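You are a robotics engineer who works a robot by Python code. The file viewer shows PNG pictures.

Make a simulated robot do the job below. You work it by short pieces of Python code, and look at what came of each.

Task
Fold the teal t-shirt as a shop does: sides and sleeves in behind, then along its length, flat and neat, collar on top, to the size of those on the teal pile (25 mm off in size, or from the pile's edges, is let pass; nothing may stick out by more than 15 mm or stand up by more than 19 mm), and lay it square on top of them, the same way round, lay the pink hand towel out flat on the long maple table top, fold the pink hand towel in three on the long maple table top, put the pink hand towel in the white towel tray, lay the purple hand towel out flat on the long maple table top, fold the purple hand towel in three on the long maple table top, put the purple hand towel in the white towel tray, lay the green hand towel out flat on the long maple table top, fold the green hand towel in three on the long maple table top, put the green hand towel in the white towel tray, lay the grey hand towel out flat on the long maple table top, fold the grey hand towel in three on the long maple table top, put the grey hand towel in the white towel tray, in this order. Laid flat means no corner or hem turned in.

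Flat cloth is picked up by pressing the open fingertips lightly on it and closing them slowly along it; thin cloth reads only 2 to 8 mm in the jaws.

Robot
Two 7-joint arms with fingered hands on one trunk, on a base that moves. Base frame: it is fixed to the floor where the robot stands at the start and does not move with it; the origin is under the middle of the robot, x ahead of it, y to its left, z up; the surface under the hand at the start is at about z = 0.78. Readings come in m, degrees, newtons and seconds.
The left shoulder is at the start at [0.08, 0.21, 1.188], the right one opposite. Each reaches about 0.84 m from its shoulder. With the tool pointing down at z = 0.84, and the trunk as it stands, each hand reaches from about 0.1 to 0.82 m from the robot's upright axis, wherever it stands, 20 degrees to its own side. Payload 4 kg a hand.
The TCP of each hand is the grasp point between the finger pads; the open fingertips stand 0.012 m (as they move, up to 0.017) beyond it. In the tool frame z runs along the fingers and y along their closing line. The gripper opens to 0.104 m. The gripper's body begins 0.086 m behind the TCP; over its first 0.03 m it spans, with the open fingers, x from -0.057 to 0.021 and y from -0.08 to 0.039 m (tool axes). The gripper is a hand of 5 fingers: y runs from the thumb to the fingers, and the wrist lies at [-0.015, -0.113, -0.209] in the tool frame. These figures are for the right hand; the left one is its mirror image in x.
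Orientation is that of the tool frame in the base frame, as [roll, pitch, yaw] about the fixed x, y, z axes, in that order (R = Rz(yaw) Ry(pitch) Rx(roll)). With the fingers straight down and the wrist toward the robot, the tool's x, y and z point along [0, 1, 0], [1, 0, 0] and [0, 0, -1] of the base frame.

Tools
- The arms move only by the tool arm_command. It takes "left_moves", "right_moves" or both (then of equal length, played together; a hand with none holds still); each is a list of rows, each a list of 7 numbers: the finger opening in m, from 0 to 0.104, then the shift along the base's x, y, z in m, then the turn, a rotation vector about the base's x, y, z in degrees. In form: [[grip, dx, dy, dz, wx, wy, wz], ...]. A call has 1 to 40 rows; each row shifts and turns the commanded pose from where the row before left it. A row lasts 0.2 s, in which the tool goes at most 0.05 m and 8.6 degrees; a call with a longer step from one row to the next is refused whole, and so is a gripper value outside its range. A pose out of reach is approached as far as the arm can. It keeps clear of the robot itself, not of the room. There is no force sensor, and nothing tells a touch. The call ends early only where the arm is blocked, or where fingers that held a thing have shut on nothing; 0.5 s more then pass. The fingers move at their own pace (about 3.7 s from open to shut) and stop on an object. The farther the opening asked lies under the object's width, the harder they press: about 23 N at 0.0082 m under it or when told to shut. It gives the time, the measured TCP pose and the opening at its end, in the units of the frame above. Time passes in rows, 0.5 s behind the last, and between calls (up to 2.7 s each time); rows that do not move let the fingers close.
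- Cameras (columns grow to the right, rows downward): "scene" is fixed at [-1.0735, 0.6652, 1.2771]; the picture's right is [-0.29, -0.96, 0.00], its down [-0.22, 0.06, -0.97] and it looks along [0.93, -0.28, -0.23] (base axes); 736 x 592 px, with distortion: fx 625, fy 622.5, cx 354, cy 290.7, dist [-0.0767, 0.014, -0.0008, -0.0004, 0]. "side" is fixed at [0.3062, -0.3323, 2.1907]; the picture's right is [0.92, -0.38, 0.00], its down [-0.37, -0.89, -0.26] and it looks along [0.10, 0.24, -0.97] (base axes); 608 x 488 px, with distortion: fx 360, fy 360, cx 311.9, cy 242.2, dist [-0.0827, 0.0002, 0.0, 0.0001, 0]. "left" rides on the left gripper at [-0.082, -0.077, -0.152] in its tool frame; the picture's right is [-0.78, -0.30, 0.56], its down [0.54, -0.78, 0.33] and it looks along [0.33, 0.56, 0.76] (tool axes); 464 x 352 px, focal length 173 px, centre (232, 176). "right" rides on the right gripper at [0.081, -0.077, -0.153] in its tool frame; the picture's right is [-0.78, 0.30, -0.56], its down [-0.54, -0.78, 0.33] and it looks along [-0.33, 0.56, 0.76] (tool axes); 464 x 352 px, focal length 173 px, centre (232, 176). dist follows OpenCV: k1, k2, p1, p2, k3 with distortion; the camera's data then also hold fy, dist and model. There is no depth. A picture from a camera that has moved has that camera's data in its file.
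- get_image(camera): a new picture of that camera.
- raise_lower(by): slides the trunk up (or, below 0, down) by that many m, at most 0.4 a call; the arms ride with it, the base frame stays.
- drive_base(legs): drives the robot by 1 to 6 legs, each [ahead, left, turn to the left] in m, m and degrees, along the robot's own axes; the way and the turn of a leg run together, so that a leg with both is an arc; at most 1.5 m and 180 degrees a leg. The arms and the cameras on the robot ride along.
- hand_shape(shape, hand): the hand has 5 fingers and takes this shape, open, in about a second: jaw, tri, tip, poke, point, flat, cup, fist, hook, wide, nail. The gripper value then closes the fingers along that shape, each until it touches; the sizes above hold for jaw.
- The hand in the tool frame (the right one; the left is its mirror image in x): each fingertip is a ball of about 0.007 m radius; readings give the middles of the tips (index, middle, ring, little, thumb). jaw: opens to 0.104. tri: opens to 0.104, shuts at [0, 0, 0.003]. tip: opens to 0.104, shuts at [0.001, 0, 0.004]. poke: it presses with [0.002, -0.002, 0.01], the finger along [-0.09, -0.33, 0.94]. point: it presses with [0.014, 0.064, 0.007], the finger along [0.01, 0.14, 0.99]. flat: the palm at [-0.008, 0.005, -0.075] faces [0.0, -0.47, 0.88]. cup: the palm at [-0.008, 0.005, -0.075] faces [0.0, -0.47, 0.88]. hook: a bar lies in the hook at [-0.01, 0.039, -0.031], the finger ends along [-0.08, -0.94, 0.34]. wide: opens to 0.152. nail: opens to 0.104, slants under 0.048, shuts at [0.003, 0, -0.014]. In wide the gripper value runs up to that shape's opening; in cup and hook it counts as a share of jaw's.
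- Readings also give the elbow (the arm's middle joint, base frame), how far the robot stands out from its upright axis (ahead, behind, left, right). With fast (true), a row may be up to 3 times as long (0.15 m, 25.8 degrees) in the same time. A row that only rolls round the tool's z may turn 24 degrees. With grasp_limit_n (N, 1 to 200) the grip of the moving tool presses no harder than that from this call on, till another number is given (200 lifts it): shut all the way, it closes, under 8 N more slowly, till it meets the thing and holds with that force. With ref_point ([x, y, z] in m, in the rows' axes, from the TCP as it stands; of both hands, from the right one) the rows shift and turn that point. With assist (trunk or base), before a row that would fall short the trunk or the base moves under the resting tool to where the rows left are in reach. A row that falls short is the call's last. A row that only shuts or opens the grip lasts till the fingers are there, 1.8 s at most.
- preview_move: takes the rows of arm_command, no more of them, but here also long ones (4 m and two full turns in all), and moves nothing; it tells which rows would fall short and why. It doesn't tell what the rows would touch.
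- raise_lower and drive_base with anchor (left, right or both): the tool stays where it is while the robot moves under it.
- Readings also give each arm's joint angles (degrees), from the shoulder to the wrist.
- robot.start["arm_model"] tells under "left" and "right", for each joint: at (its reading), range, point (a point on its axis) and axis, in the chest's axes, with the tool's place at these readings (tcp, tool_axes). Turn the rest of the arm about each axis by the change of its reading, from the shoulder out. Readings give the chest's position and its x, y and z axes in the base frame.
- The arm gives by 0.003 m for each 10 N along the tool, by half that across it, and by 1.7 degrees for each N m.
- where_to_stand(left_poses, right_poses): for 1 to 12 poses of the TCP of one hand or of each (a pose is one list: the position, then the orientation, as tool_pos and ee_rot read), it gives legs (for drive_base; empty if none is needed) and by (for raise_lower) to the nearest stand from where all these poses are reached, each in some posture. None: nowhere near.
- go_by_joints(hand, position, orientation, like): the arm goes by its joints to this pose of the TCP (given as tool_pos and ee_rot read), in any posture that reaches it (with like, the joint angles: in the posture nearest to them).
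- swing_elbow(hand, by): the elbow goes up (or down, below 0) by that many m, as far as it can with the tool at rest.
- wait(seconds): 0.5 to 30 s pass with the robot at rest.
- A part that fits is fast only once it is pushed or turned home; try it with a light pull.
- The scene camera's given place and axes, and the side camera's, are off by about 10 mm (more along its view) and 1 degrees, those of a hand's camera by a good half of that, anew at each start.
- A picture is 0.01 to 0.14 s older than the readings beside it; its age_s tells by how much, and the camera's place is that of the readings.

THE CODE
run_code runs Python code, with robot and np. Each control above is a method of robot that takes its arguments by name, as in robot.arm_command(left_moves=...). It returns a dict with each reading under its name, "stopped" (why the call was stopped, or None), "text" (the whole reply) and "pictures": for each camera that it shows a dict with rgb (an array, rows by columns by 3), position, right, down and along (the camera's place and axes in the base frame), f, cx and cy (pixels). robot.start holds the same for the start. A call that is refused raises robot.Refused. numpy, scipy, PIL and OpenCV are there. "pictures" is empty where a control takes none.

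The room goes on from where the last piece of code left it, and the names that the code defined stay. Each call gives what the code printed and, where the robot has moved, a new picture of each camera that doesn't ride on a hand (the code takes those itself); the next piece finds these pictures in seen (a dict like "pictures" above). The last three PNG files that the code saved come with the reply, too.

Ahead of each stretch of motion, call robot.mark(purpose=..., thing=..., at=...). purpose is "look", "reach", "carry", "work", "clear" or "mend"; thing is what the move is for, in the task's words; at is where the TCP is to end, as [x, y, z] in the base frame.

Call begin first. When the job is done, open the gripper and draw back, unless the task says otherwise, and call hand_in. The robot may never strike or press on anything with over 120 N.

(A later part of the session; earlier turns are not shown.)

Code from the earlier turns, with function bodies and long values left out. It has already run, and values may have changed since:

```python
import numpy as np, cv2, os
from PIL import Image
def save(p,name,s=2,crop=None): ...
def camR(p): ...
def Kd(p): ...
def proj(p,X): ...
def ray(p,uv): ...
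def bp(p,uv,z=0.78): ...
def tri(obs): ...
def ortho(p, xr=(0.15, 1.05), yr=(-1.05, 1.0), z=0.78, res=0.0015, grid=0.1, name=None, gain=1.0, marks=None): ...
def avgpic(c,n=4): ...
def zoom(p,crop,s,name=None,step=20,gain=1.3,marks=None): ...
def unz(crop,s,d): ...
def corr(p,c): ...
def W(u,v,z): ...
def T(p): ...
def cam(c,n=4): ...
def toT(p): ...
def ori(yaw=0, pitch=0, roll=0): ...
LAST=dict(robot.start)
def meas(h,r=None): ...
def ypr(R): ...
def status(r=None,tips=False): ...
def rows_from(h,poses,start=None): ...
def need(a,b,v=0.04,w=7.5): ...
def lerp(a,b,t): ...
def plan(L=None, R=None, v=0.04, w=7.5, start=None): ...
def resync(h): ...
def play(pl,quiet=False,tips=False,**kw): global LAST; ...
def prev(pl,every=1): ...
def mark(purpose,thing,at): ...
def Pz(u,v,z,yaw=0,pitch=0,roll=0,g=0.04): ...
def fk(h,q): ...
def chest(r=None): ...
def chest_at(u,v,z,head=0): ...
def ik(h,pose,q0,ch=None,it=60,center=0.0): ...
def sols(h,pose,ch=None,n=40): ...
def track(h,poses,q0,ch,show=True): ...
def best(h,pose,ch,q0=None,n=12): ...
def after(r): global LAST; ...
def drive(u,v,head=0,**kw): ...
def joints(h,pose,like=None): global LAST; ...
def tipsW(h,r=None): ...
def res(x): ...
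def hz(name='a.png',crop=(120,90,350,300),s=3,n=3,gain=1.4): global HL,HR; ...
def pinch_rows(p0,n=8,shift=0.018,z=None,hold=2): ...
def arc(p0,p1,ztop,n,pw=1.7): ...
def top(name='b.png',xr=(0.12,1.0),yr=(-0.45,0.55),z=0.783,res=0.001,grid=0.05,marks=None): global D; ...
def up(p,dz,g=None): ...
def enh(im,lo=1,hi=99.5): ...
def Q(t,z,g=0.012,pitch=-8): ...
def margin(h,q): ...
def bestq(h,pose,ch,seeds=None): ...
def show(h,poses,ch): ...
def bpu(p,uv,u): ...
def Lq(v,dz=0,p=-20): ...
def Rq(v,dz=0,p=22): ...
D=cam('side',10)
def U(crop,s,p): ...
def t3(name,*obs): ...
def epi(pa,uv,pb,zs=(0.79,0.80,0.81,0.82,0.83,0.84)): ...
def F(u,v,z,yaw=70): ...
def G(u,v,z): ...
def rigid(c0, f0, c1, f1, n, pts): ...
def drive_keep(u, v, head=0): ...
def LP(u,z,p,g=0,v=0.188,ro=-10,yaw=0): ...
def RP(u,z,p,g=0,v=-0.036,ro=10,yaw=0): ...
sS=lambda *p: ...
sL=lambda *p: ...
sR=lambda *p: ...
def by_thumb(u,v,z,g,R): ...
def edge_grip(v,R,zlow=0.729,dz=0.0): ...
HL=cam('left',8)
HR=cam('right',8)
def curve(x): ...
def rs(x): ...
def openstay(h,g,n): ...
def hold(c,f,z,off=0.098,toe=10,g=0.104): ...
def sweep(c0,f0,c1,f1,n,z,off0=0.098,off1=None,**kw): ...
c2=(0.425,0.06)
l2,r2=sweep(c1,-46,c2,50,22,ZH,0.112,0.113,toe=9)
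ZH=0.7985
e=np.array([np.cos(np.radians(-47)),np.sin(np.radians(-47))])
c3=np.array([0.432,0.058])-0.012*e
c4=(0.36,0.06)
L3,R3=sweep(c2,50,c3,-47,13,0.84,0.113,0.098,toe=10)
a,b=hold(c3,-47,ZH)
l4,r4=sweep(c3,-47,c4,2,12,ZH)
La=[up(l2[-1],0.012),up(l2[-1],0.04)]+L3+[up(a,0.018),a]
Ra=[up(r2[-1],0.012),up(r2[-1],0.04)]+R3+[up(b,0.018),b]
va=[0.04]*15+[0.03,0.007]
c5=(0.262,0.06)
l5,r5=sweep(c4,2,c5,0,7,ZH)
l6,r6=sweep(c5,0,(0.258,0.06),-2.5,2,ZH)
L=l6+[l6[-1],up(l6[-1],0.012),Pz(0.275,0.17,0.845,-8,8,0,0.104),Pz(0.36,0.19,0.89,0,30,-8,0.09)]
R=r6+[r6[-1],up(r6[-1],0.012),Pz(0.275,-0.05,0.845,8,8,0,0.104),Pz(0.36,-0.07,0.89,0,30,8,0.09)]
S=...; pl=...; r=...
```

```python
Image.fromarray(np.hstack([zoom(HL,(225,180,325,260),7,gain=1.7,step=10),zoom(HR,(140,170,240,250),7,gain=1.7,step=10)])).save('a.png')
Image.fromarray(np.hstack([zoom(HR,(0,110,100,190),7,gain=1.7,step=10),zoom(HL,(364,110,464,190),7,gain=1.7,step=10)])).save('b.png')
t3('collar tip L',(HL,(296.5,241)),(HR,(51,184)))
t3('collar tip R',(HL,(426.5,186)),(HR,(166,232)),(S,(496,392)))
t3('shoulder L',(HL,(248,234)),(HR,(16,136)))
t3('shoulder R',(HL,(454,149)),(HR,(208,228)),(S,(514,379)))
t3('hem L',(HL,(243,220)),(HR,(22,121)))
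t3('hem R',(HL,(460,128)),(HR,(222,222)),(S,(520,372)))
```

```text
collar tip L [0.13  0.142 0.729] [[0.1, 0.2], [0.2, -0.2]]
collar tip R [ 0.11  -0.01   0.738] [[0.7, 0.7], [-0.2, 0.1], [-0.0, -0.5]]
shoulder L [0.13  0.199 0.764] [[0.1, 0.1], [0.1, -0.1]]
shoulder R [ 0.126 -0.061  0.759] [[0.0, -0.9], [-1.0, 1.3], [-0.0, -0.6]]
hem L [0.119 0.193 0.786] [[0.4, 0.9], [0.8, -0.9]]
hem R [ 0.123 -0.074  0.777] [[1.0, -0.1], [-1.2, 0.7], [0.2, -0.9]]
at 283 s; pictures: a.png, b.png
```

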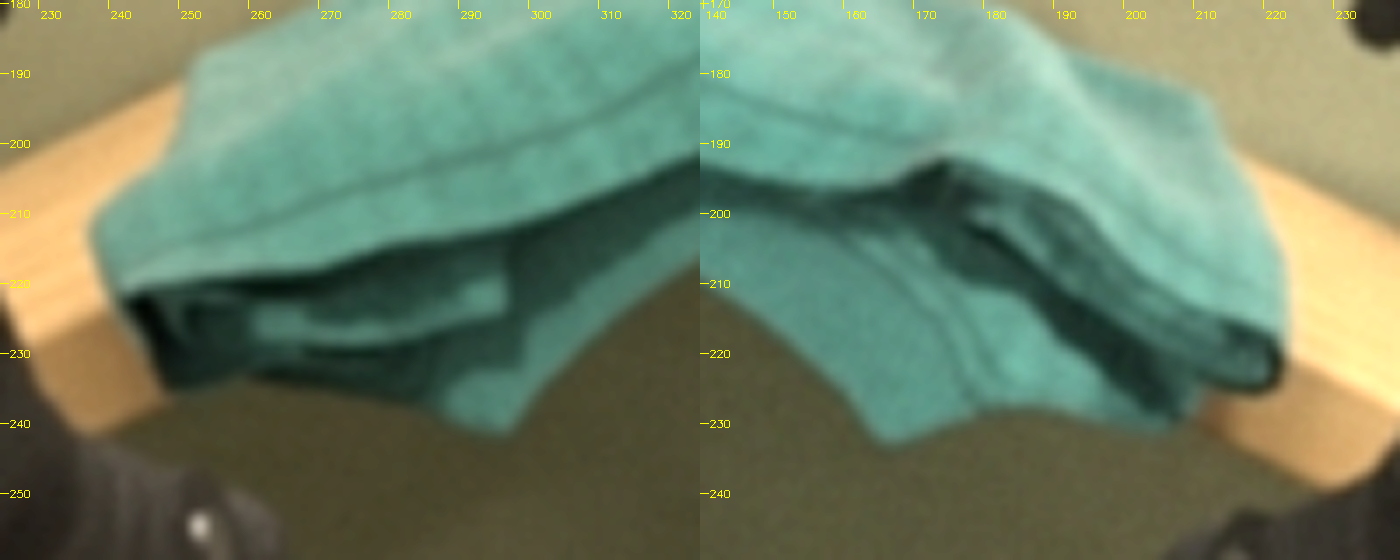

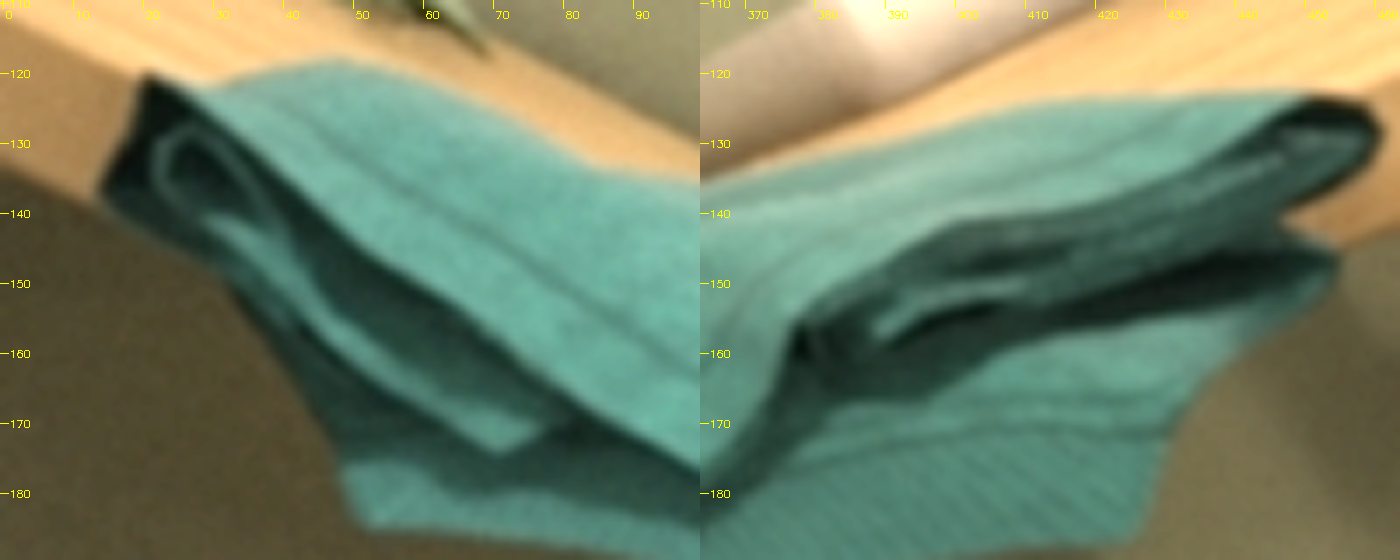

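```python
t3('shoulder L?',(HL,(261,232)),(HR,(30,147)))
def elev(p,name,u,vr=(-0.15,0.28),zr=(0.72,0.86),res=0.0004,gain=1.7):
    q=toT(p)
    vs=np.arange(vr[1],vr[0],-res); zs=np.arange(zr[1],zr[0],-res)
    V,Z=np.meshgrid(vs,zs); X=np.stack([np.full_like(V,u),V,Z],-1).reshape(-1,3)
    uv=proj(q,X).reshape(len(zs),len(vs),2).astype(np.float32)
    im=cv2.remap(np.asarray(p['rgb']).astype(np.float32),uv[...,0],uv[...,1],cv2.INTER_CUBIC)
    im=np.clip(im*gain,0,255).astype(np.uint8)
    for z in np.arange(np.ceil(zr[0]*50)/50,zr[1],0.02):
        r=int((zr[1]-z)/res); cv2.line(im,(0,r),(im.shape[1],r),(255,255,0),1); cv2.putText(im,'%.2f'%z,(2,r-2),0,0.4,(255,255,0),1)
    for v in np.arange(np.ceil(vr[0]*20)/20,vr[1],0.05):
        c=int((vr[1]-v)/res); cv2.line(im,(c,0),(c,10),(255,255,0),1); cv2.putText(im,'%.2f'%v,(c+2,20),0,0.4,(255,255,0),1)
    if name: Image.fromarray(im).save(name)
    return im
print(toT(HL)['position'],toT(HR)['position'])
Image.fromarray(np.vstack([elev(HL,None,0.42),elev(HR,None,0.42),elev(S,None,0.42)])).save('a.png')
top('t.png',(0.14,0.6),(-0.72,-0.34),0.825,0.0005,grid=0.02)
```

```text
shoulder L? [0.128 0.18  0.76 ] [[0.1, 0.2], [0.1, -0.1]]
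[-0.11842782  0.12893065  0.82899018] [-0.12846323 -0.00565634  0.82652208]
at 283 s; pictures: a.png, t.png
```

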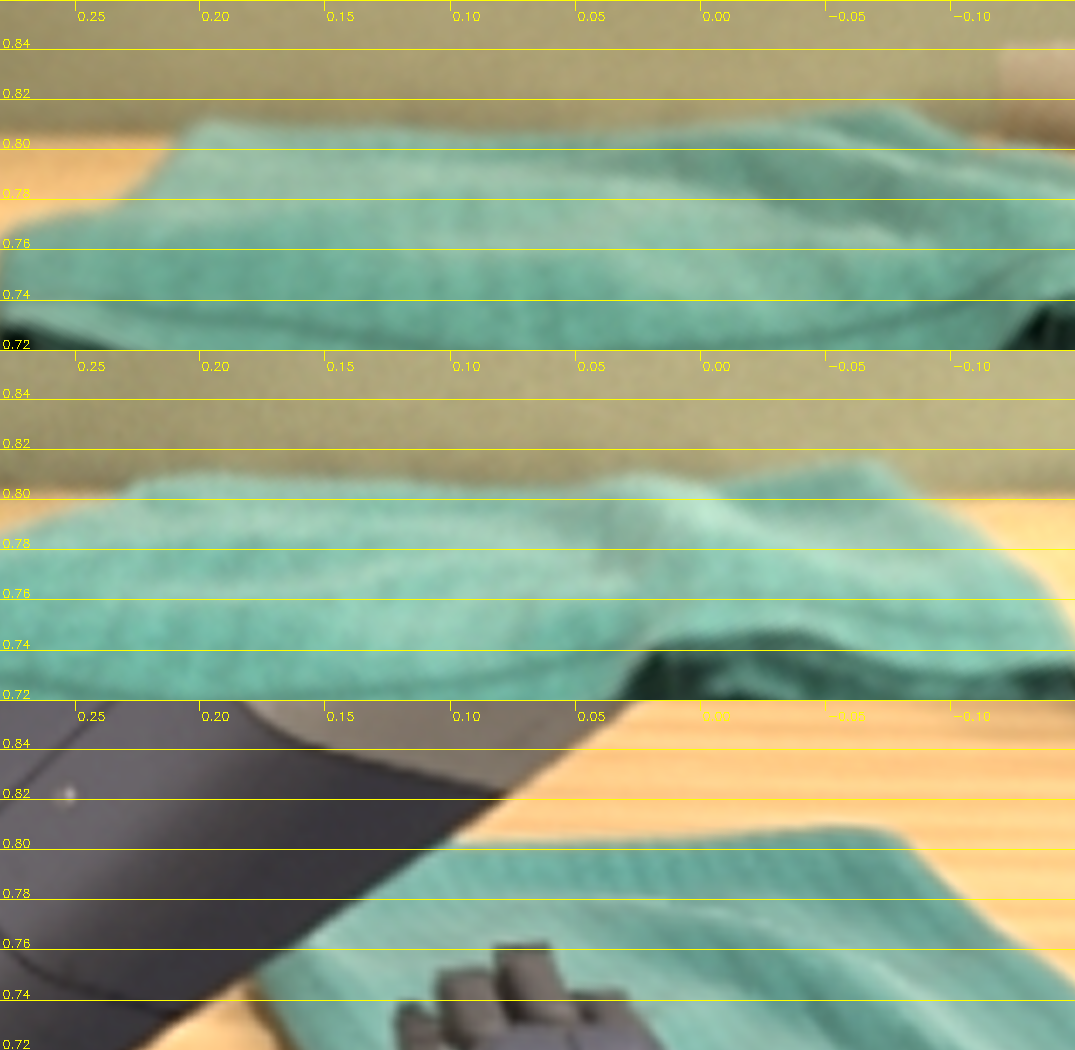

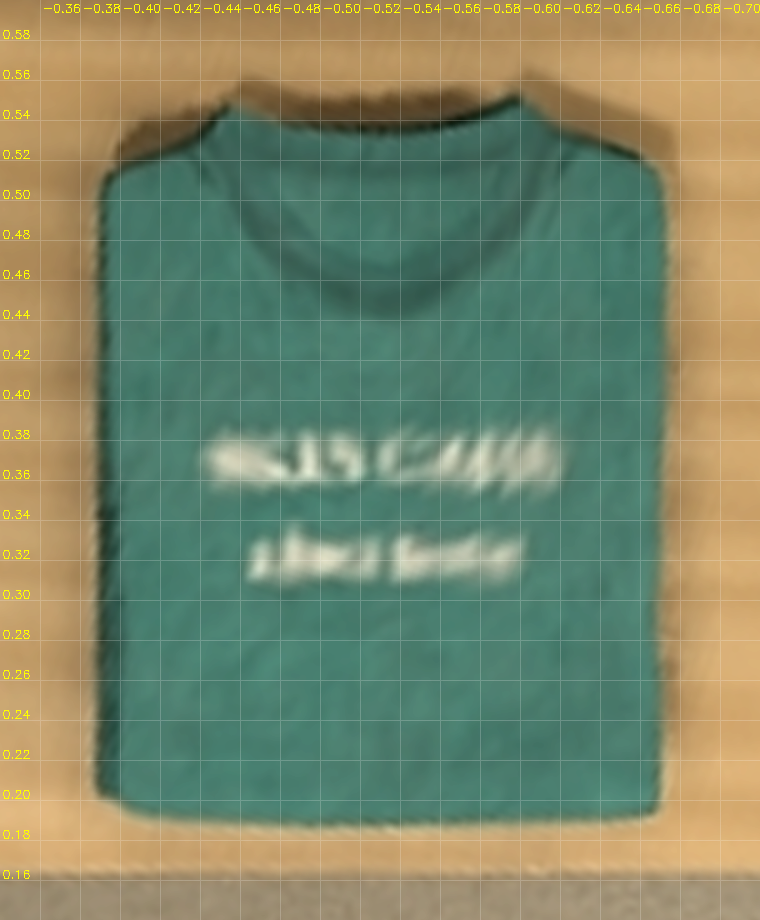

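```python
def edge_grip2(v,R,zlow=0.732,uend=0.143,zend=0.781):
    pts=[(0.105,zlow+0.002,0.092),(0.125,zlow,0.096),(0.142,zlow,0.096),(0.152,zlow+0.001,0.091),(0.154,0.738,0.086),(0.153,0.743,0.081),(0.1495,0.749,0.076),(0.148,0.755,0.071),(0.147,0.761,0.066),(0.1465,0.767,0.061),(0.146,0.772,0.056),(0.145,0.776,0.05),(0.144,zend-0.002,0.045),(uend+0.001,zend-0.001,0.04)]
    pts+=[(uend,zend,g) for g in np.arange(0.035,-0.001,-0.005)]
    out=[by_thumb(u,v,z,max(0,g),R) for u,z,g in pts]
    return out+[out[-1]]*2
L=edge_grip2(0.172,ori(0,60,-10)); R=edge_grip2(-0.045,ori(0,60,10))
pl=plan(L,R,v=0.025)
r=prev(pl)
if 'every row' in r['text']:
    mark('reach','teal t-shirt',R[-1][0])
    play(plan(L[:13],R[:13],v=0.025))
    hz('h.png',(150,120,330,280),3.8)
```

```text
27 rows, every 1 : every row is in reach
left fingertips at the last pose, as now bent (base frame): [[0.18, 0.156, 0.831], [0.184, 0.172, 0.829], [0.184, 0.19, 0.83], [0.175, 0.208, 0.837], [0.131, 0.165, 0.744]]
right fingertips at the last pose, as now bent (base frame): [[0.167, -0.05, 0.83], [0.169, -0.066, 0.829], [0.167, -0.083, 0.83], [0.154, -0.099, 0.834], [0.117, -0.052, 0.744]]
left pos [0.1552 0.1734 0.8057] err mm [-1.   0.9 -0.3] ypr [ -0.1  60.3 -10.1] w 0.0427 q [48, 38, -118, 69, -88, -57, 144] elb [-0.24  0.43  0.96]
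right pos [ 0.1556 -0.0461  0.8061] err mm [-0.6 -0.5  0.1] ypr [ 0.1 60.1 10.1] w 0.0434 q [49, 39, -119, 70, -86, -58, 143] elb [-0.23 -0.31  0.96]
t 287.0 base [-0.4252, 0.0901, -2.9] chest z 1.1894 stopped None
at 287 s; pictures: scene, side, h.png
```

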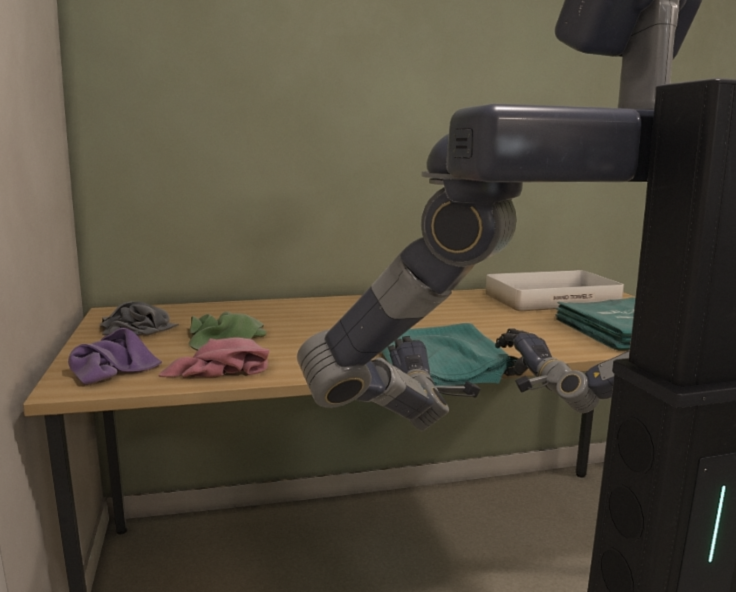

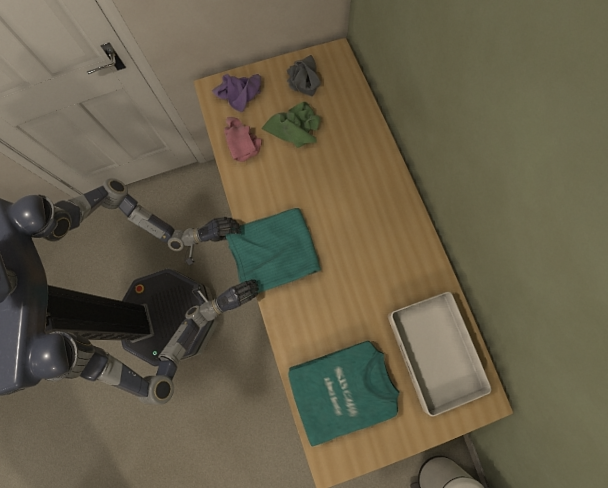

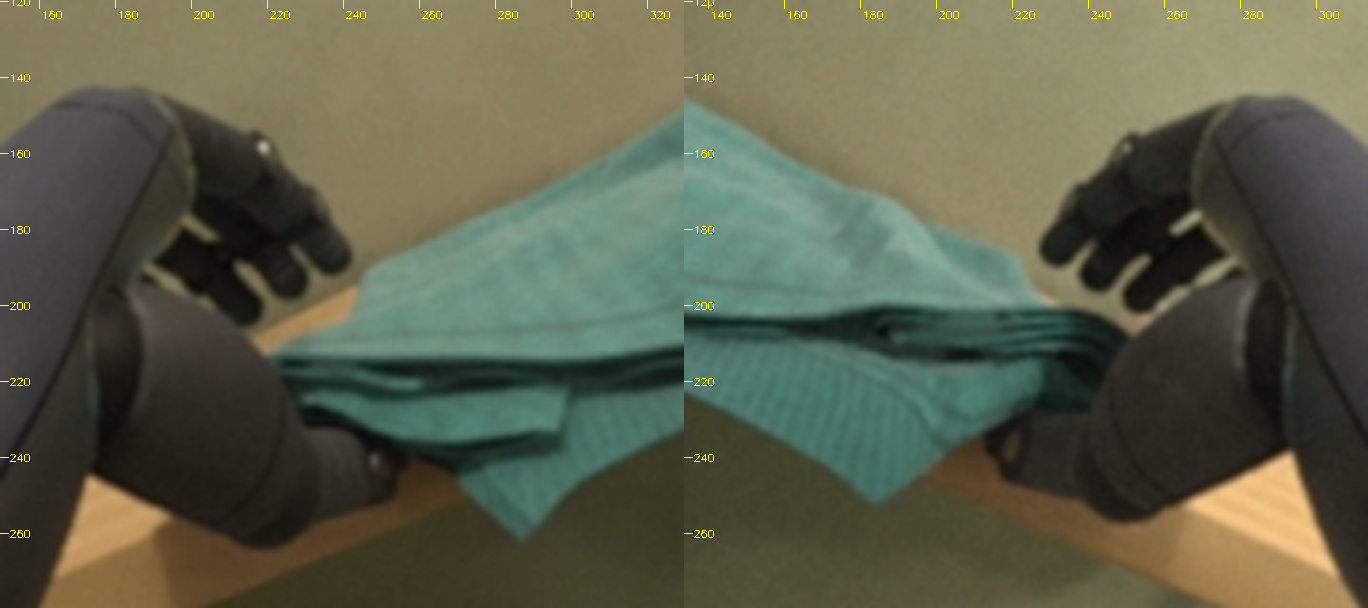

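```python
play(plan(L[13:],R[13:],v=0.025))
VL,VR=0.172,-0.045
mark('carry','teal t-shirt',(0.48,-0.642,0.86))
play(plan([LP(0.152,0.81,58,v=VL),LP(0.165,0.86,50,v=VL)],[RP(0.152,0.81,58,v=VR),RP(0.165,0.86,50,v=VR)],v=[0.01,0.02]))
hz('h.png',(150,100,400,320),2.7)
S=cam('scene',4); zoom(S,(365,290,525,400),7,'s.png',gain=1.8)
```

```text
left pos [0.1434 0.174  0.7889] err mm [-0.5  1.5  0.4] ypr [  0.2  60.5 -10.4] w 0.0105 q [49, 37, -120, 67, -90, -59, 146] elb [-0.24  0.43  0.96]
right pos [ 0.1437 -0.0458  0.7909] err mm [-0.3 -0.3  2.4] ypr [ 0.2 60.5 10. ] w 0.0 q [49, 38, -121, 68, -88, -60, 145] elb [-0.24 -0.3   0.96]
t 290.0 base [-0.4252, 0.0901, -2.9] chest z 1.1895 stopped None
left pos [0.1642 0.1733 0.8599] err mm [-0.8  1.3 -0.1] ypr [ -0.1  50.1 -10. ] w 0.0049 q [54, 43, -112, 87, -63, -43, 118] elb [-0.25  0.46  0.98]
right pos [ 0.1636 -0.045   0.8605] err mm [-1.4  0.   0.5] ypr [ 0.1 50.2 10.2] w 0.0 q [55, 44, -113, 88, -63, -45, 119] elb [-0.24 -0.33  0.98]
t 292.5 base [-0.4252, 0.0901, -2.9] chest z 1.1894 stopped None
at 293 s; pictures: scene, side, h.png, s.png
```

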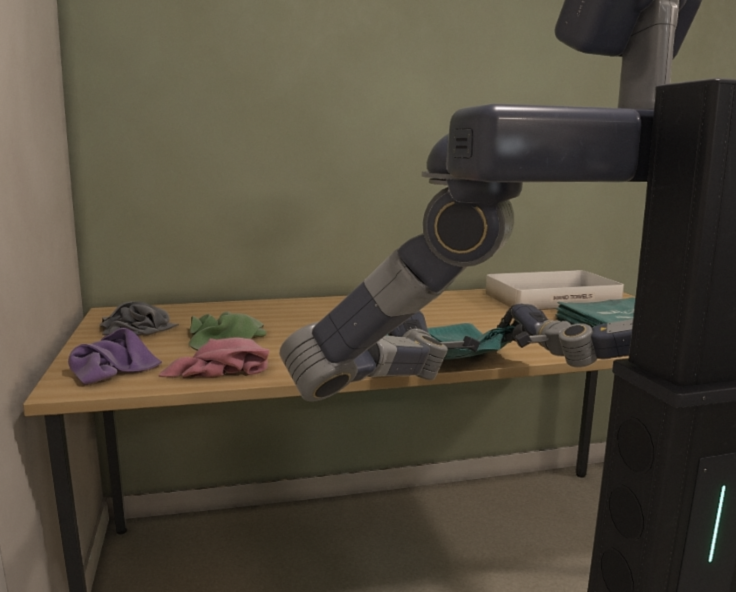

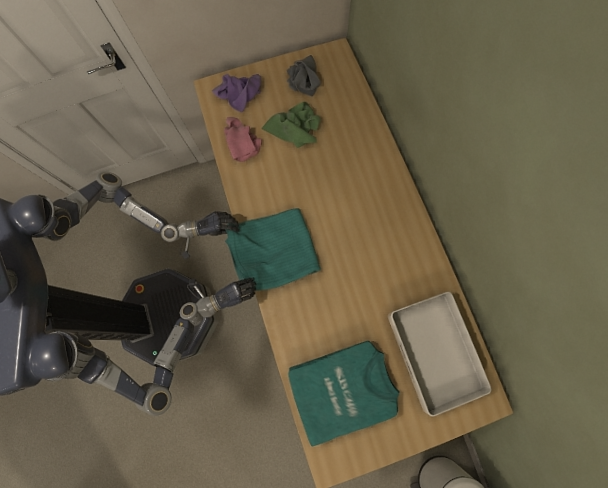

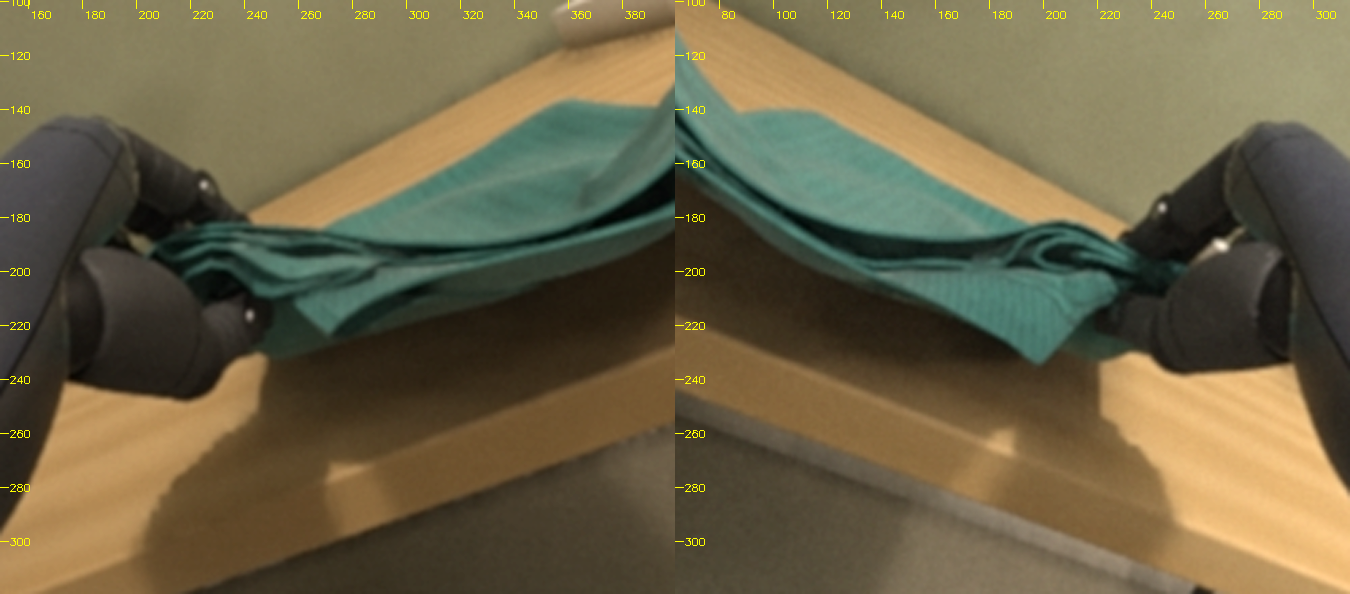

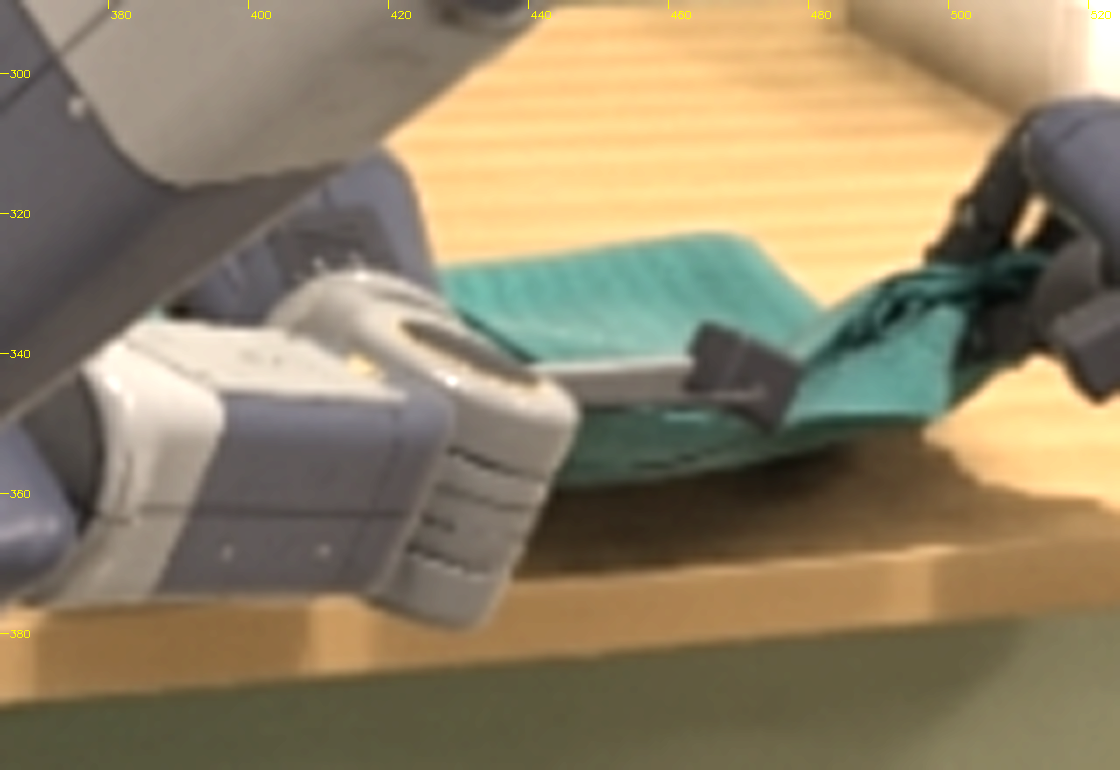

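```python
VC=-0.533; HW=0.1105
def laypath(h,vc=VC,u0=0.175,ztop=0.828,Lg=0.295):
    sg=1 if h=='left' else -1
    pts=[(u0,1.16,5),(u0,1.115,3),(u0+0.04,1.09,-4),(u0+0.10,1.06,-12),(u0+0.16,1.02,-22),(u0+0.215,0.97,-30),(u0+0.26,0.92,-38),(u0+0.29,0.88,-44),(u0+0.303,0.858,-46)]
    return [Pz(u,vc+sg*HW,z,0,p,-10*sg,0) for u,z,p in pts]
for cz in (1.19,1.27):
  for bu in (-0.14,-0.10,-0.06):
    ch=chest_at(bu+0.007,VC,cz)
    P=laypath('left')
    m,q,_=bestq('left',P[0],ch)
    w,qs=track('left',P,q,ch,show=False)
    print(cz,bu,'worst',round(w),[np.round(qs[i]).astype(int).tolist() for i in (0,2,5,8)])
print(LAST['text'][:1500])
```

```text
1.19 -0.14 worst -15 [[58, 113, -37, 134, 102, -96, 90], [55, 103, -61, 132, 88, -89, 84], [32, 89, -87, 75, 89, -82, 49], [-3, 79, -82, 3, 90, -86, 12]]
1.19 -0.1 worst 3 [[61, 117, -26, 138, 113, -98, 97], [56, 106, -54, 138, 94, -91, 91], [37, 90, -87, 86, 89, -82, 55], [9, 78, -88, 28, 93, -86, 24]]
1.19 -0.06 worst -5 [[65, 122, -13, 140, 125, -98, 103], [57, 109, -45, 143, 103, -93, 99], [41, 90, -88, 96, 89, -81, 61], [19, 78, -92, 47, 93, -84, 34]]
1.27 -0.14 worst -36 [[55, 105, -55, 146, 84, -91, 98], [54, 94, -81, 138, 67, -81, 89], [31, 80, -91, 74, 82, -75, 48], [-3, 72, -79, 3, 87, -78, 11]]
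1.27 -0.1 worst -51 [[49, 110, -46, 146, 97, -98, 106], [54, 95, -79, 145, 69, -84, 97], [37, 80, -93, 85, 80, -75, 54], [1, 71, -82, 11, 89, -79, 14]]
1.27 -0.06 worst -77 [[39, 119, -36, 146, 112, -104, 121], [48, 97, -74, 146, 76, -91, 102], [41, 80, -95, 95, 79, -75, 60], [15, 68, -89, 37, 87, -79, 28]]
clock: 292.5
left_tool_pos: [0.1748, 0.1626, 0.8599]
left_ee_rot: [129.5, 6.4, 78.6]
left_gripper_width: 0.0049
left_shape: jaw
left_fingertips: [[-0.0089, 0.011, 0.0036], [0.0119, 0.0111, 0.004], [0.0278, 0.0056, 0.0004], [0.0428, 0.0071, -0.0125], [-0.0029, -0.0073, 0.0013]]
left_joint angles: [54.4, 43.1, -111.6, 87.4, -63.4, -43.1, 118.4]
left_elbow: [-0.217, 0.47, 0.975]
right_tool_pos: [0.1604, -0.0552, 0.8605]
right_ee_rot: [129.4, -6.5, 94.3]
right_gripper_width: 0.0
right_shape: jaw
right_fingertips: [[0.0055, 0.0081, 0.005], [-0.0113, 0.0076, 0.006], [-0.0278, 0.002, 0.0005], [-0.0431, 0.0021, -0.0119], [-0.0003, -0.0095, 0.0042]]
right_joint angles: [54.9, 44.0, -113.2, 88.1, -62.7, -45.2, 118.9]
right_elbow: [-0.259, -0.317, 0.979]
left joints allow a turn about the tool's z of: [130.0, -290.0]
right joints allow a turn about the tool's z of: [290.0, -130.0]
trunk travel left (down, up): [-0.564, 0.276]
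robot x, y, heading: [-0.4252, 0.0901, -2.9]
stands out: [0.62, 0.27, 0.47, 0.47]
chest position: [-0.4225, 0.0881, 1.1894]
chest axes: [[0.9986, -0.053, -0.0025], [0.053, 0.9986, 0.0], [0.0025, -0.0001, 1.0]]
at 293 s; pictures: none, as the robot has not moved
```

```python
VL,VR=0.174,-0.047
pts=[(0.175,0.93,42),(0.17,1.0,32),(0.14,1.07,24),(0.08,1.13,18),(0.02,1.16,15),(-0.02,1.165,15)]
L=[LP(u,z,p,v=VL) for u,z,p in pts]; R=[RP(u,z,p,v=VR) for u,z,p in pts]
pl=plan(L,R,v=[0.025,0.028,0.028,0.025,0.02,0.014])
r=prev(pl)
if 'every row' in r['text']:
    play(pl)
    hz('h.png',(0,0,464,352),1.5)
    S=cam('scene',4); zoom(S,(380,120,620,380),4,'s.png',gain=1.6)
```

```text
20 rows, every 1 : every row is in reach
left fingertips at the last pose, as now bent (base frame): [[0.0, 0.165, 1.166], [0.003, 0.186, 1.162], [-0.002, 0.203, 1.162], [-0.002, 0.219, 1.171], [-0.017, 0.173, 1.162]]
right fingertips at the last pose, as now bent (base frame): [[-0.015, -0.04, 1.162], [-0.016, -0.058, 1.16], [-0.023, -0.074, 1.161], [-0.026, -0.091, 1.17], [-0.033, -0.045, 1.159]]
left pos [-0.0214  0.1745  1.1648] err mm [-1.4  0.5 -0.2] ypr [-0.1 15.1 -9.8] w 0.0042 q [48, 100, -51, 129, 72, -96, 78] elb [-0.17  0.51  1.23]
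right pos [-0.0212 -0.0478  1.165 ] err mm [-1.2 -0.8  0. ] ypr [ 0.1 15.  10. ] w 0.0 q [49, 100, -50, 129, 72, -97, 79] elb [-0.16 -0.38  1.23]
t 298.2 base [-0.4253, 0.0901, -2.9] chest z 1.1898 stopped None
at 299 s; pictures: scene, side, h.png, s.png
```

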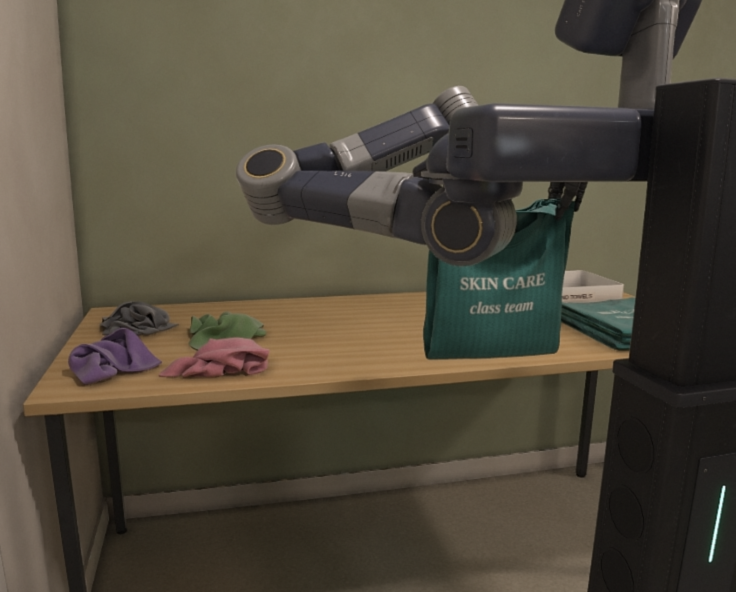

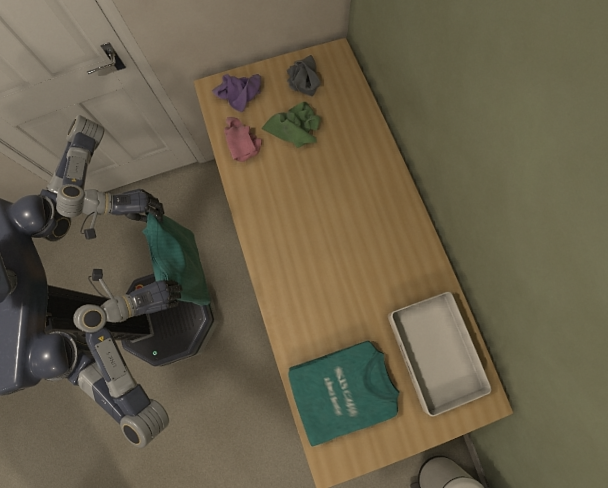

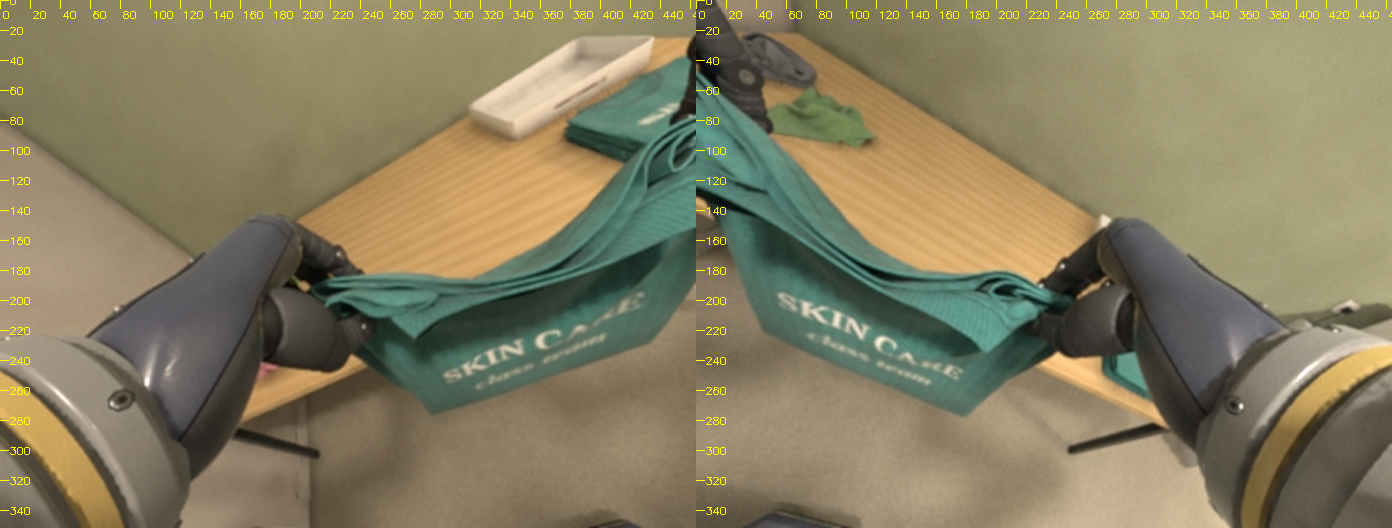

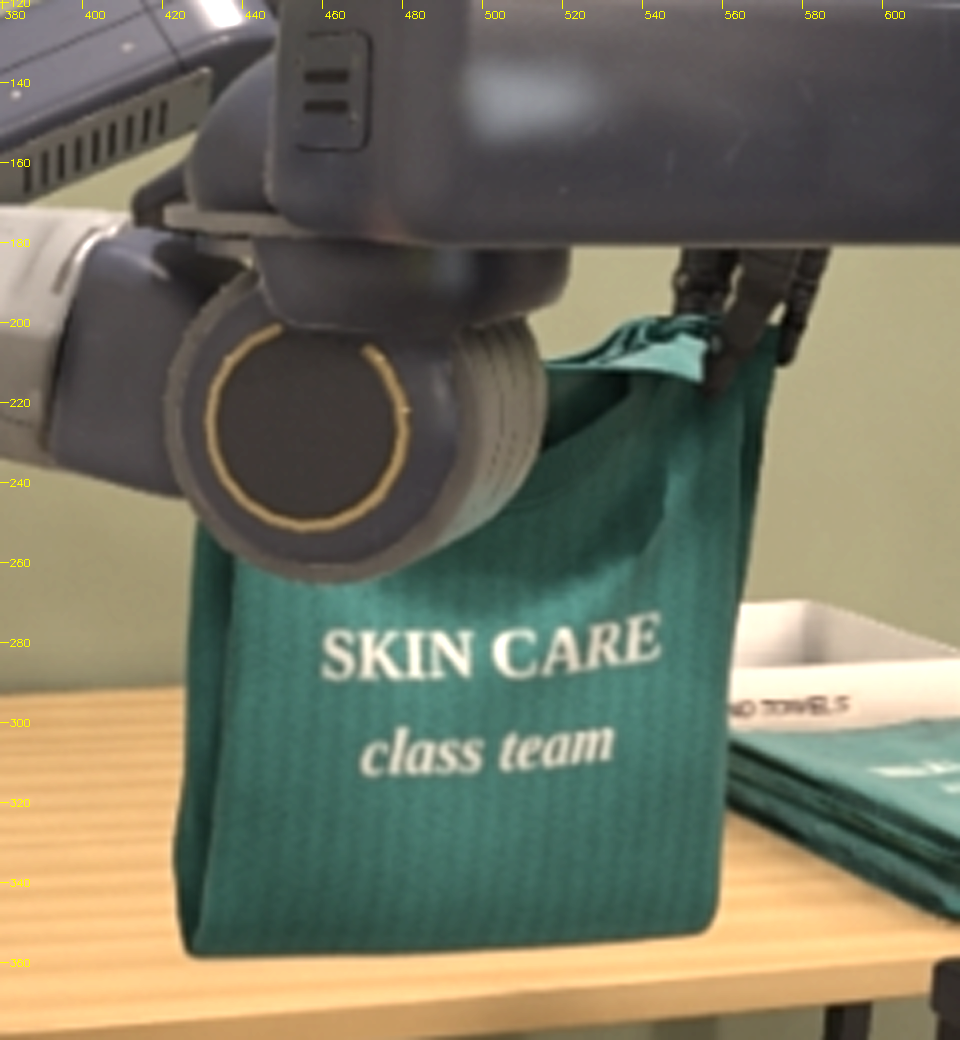

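```python
a=t3('bottom L',(HL,(287,276)),(HR,(45,220)),(S,(427,358.5)))
b=t3('bottom R',(HL,(430,208)),(HR,(180,276)),(S,(558,352)))
print(bpu(S,(427,358.5),-0.01),bpu(S,(558,352),-0.01))
r=drive(-0.235,-0.537,0)
hz('h.png',(0,0,464,352),1.5)
S=cam('scene',4); zoom(S,(520,150,736,380),4,'s.png',gain=1.6)
top('t.png',(0.0,0.7),(-0.85,-0.2),0.825,0.0008)
```

```text
bottom L [-0.015  0.203  0.877] [[-0.2, 1.1], [1.8, -0.1], [-0.2, -0.4]]
bottom R [-0.005 -0.088  0.87 ] [[-0.5, 10.9], [6.7, -4.8], [0.5, -2.6]]
[[-0.01        0.20124171  0.87469408]] [[-0.01       -0.08441457  0.86633431]]
left pos [ 0.1729 -0.4349  1.1656] err mm [0. 0. 0.] ypr [ -0.4  15.2 -10.1] w 0.0042 q [44, 95, -48, 129, 69, -102, 76] elb [ 0.05 -0.11  1.2 ]
right pos [ 0.1716 -0.6573  1.1648] err mm [0. 0. 0.] ypr [-0.3 15.  10.3] w 0.0 q [44, 94, -47, 129, 69, -104, 77] elb [ 0.05 -0.97  1.2 ]
t 304.7 base [-0.2712, -0.5288, -3.6] chest z 1.1899 stopped None
base T [-0.237 -0.545  0.   ]
at 305 s; pictures: scene, side, h.png, s.png, t.png
```

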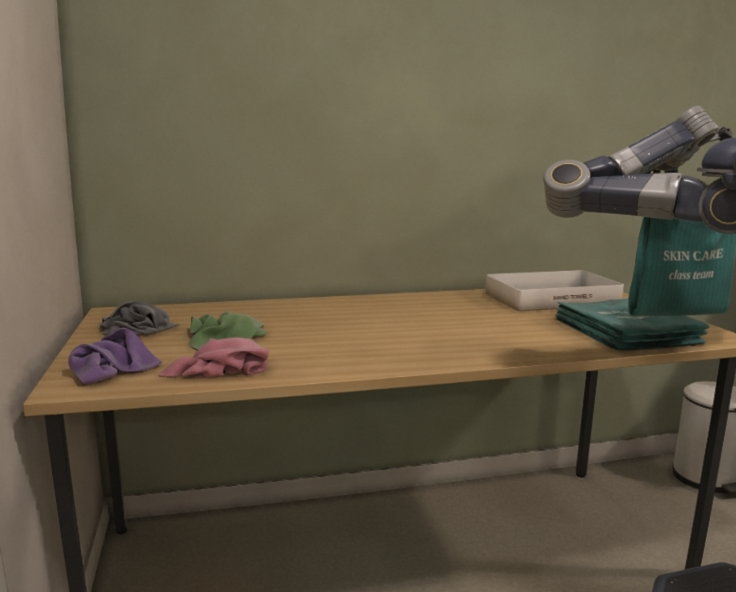

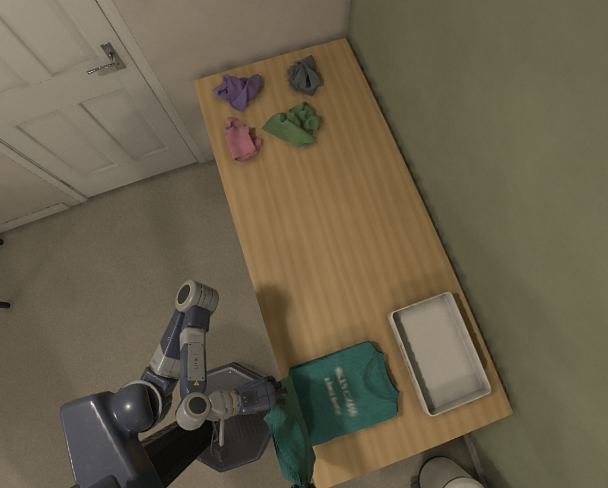

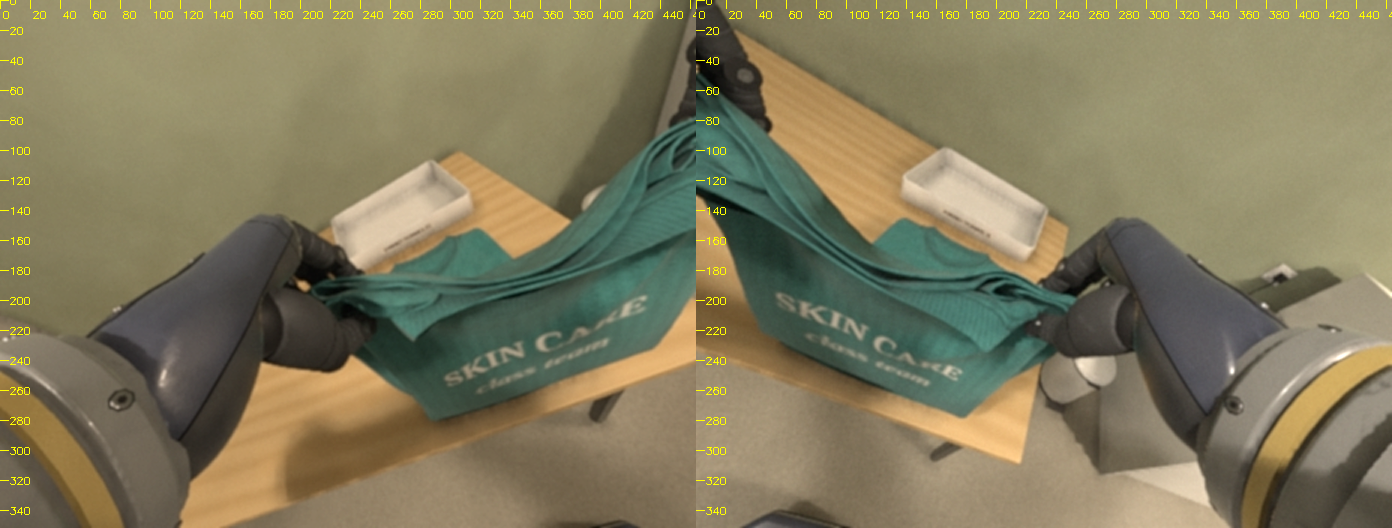

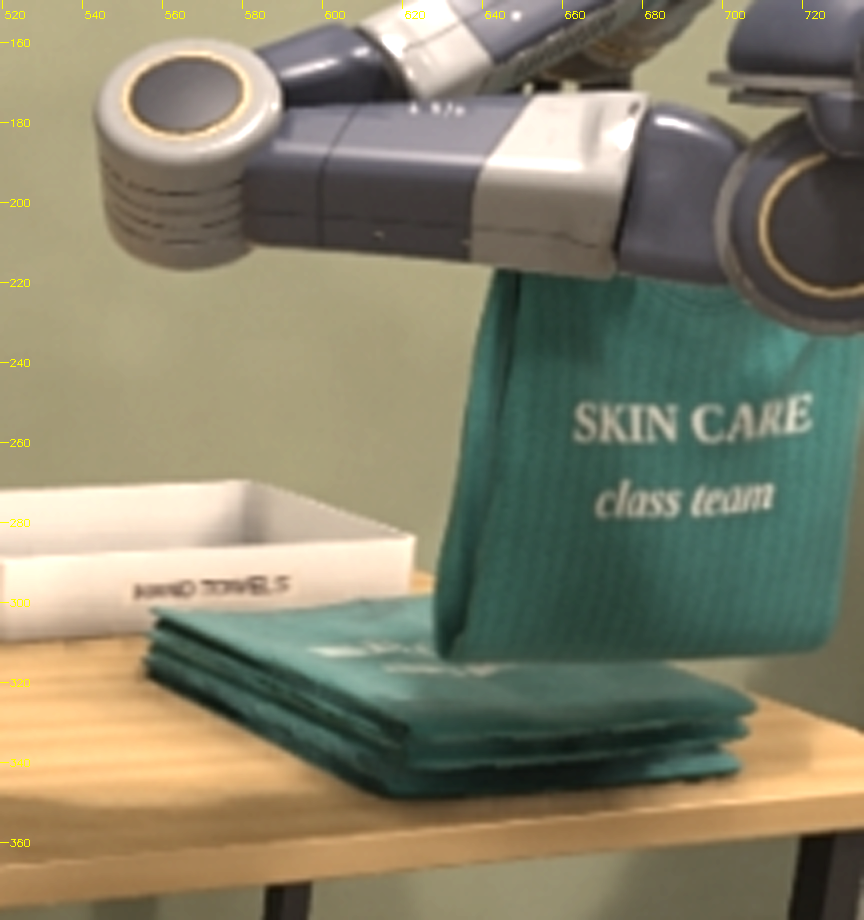

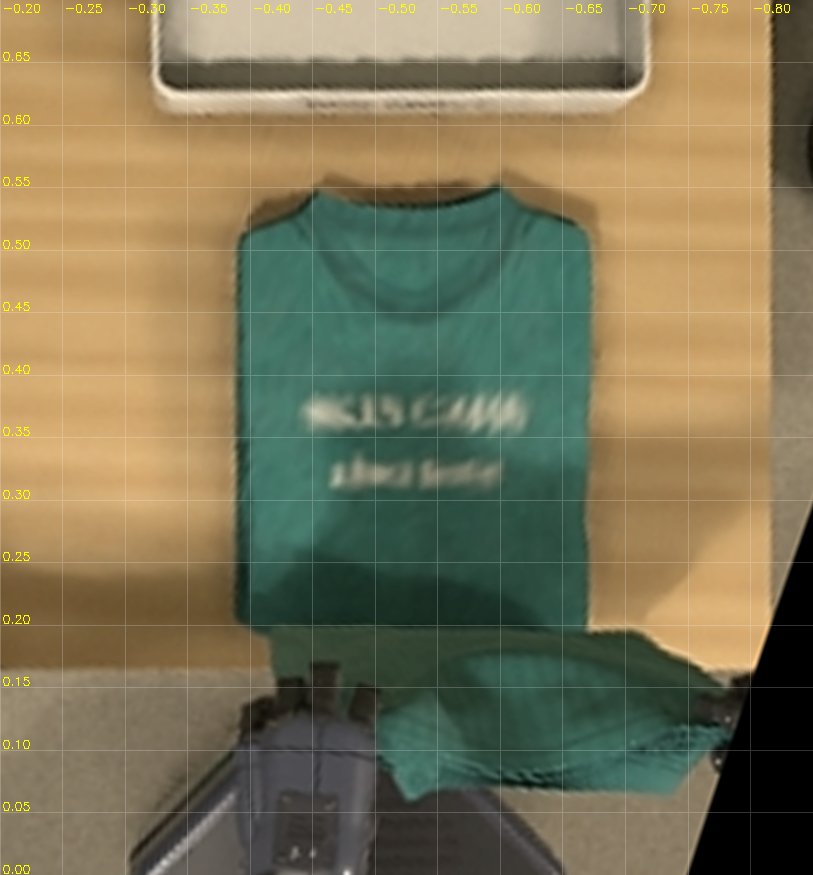

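```python
a=ortho(toT(HL),(0.4,0.7),(-0.76,-0.28),z=0.828,res=0.0008,grid=0.05,gain=1.5)
b=ortho(toT(HR),(0.4,0.7),(-0.76,-0.28),z=0.828,res=0.0008,grid=0.05,gain=1.5)
c=ortho(toT(D),(0.4,0.7),(-0.76,-0.28),z=0.828,res=0.0008,grid=0.05,gain=1.5)
Image.fromarray(np.vstack([np.hstack([a,b]),np.hstack([c,c*0])])).save('o.png')
for h in('left','right'):
    print(h,proj(toT(D),np.array([meas(h)[0]])),proj(toT(S),np.array([meas(h)[0]])))
zoom(D,(220,350,340,488),6,'d.png',marks=[proj(toT(D),np.array([meas(h)[0]]))[0] for h in('left','right')])
```

```text
left [[275.06132842 398.04072092]] [[657.8882933  197.64911395]]
right [[300.87626271 481.67998235]] [[733.0050441  197.56058847]]
at 305 s; pictures: o.png, d.png
```

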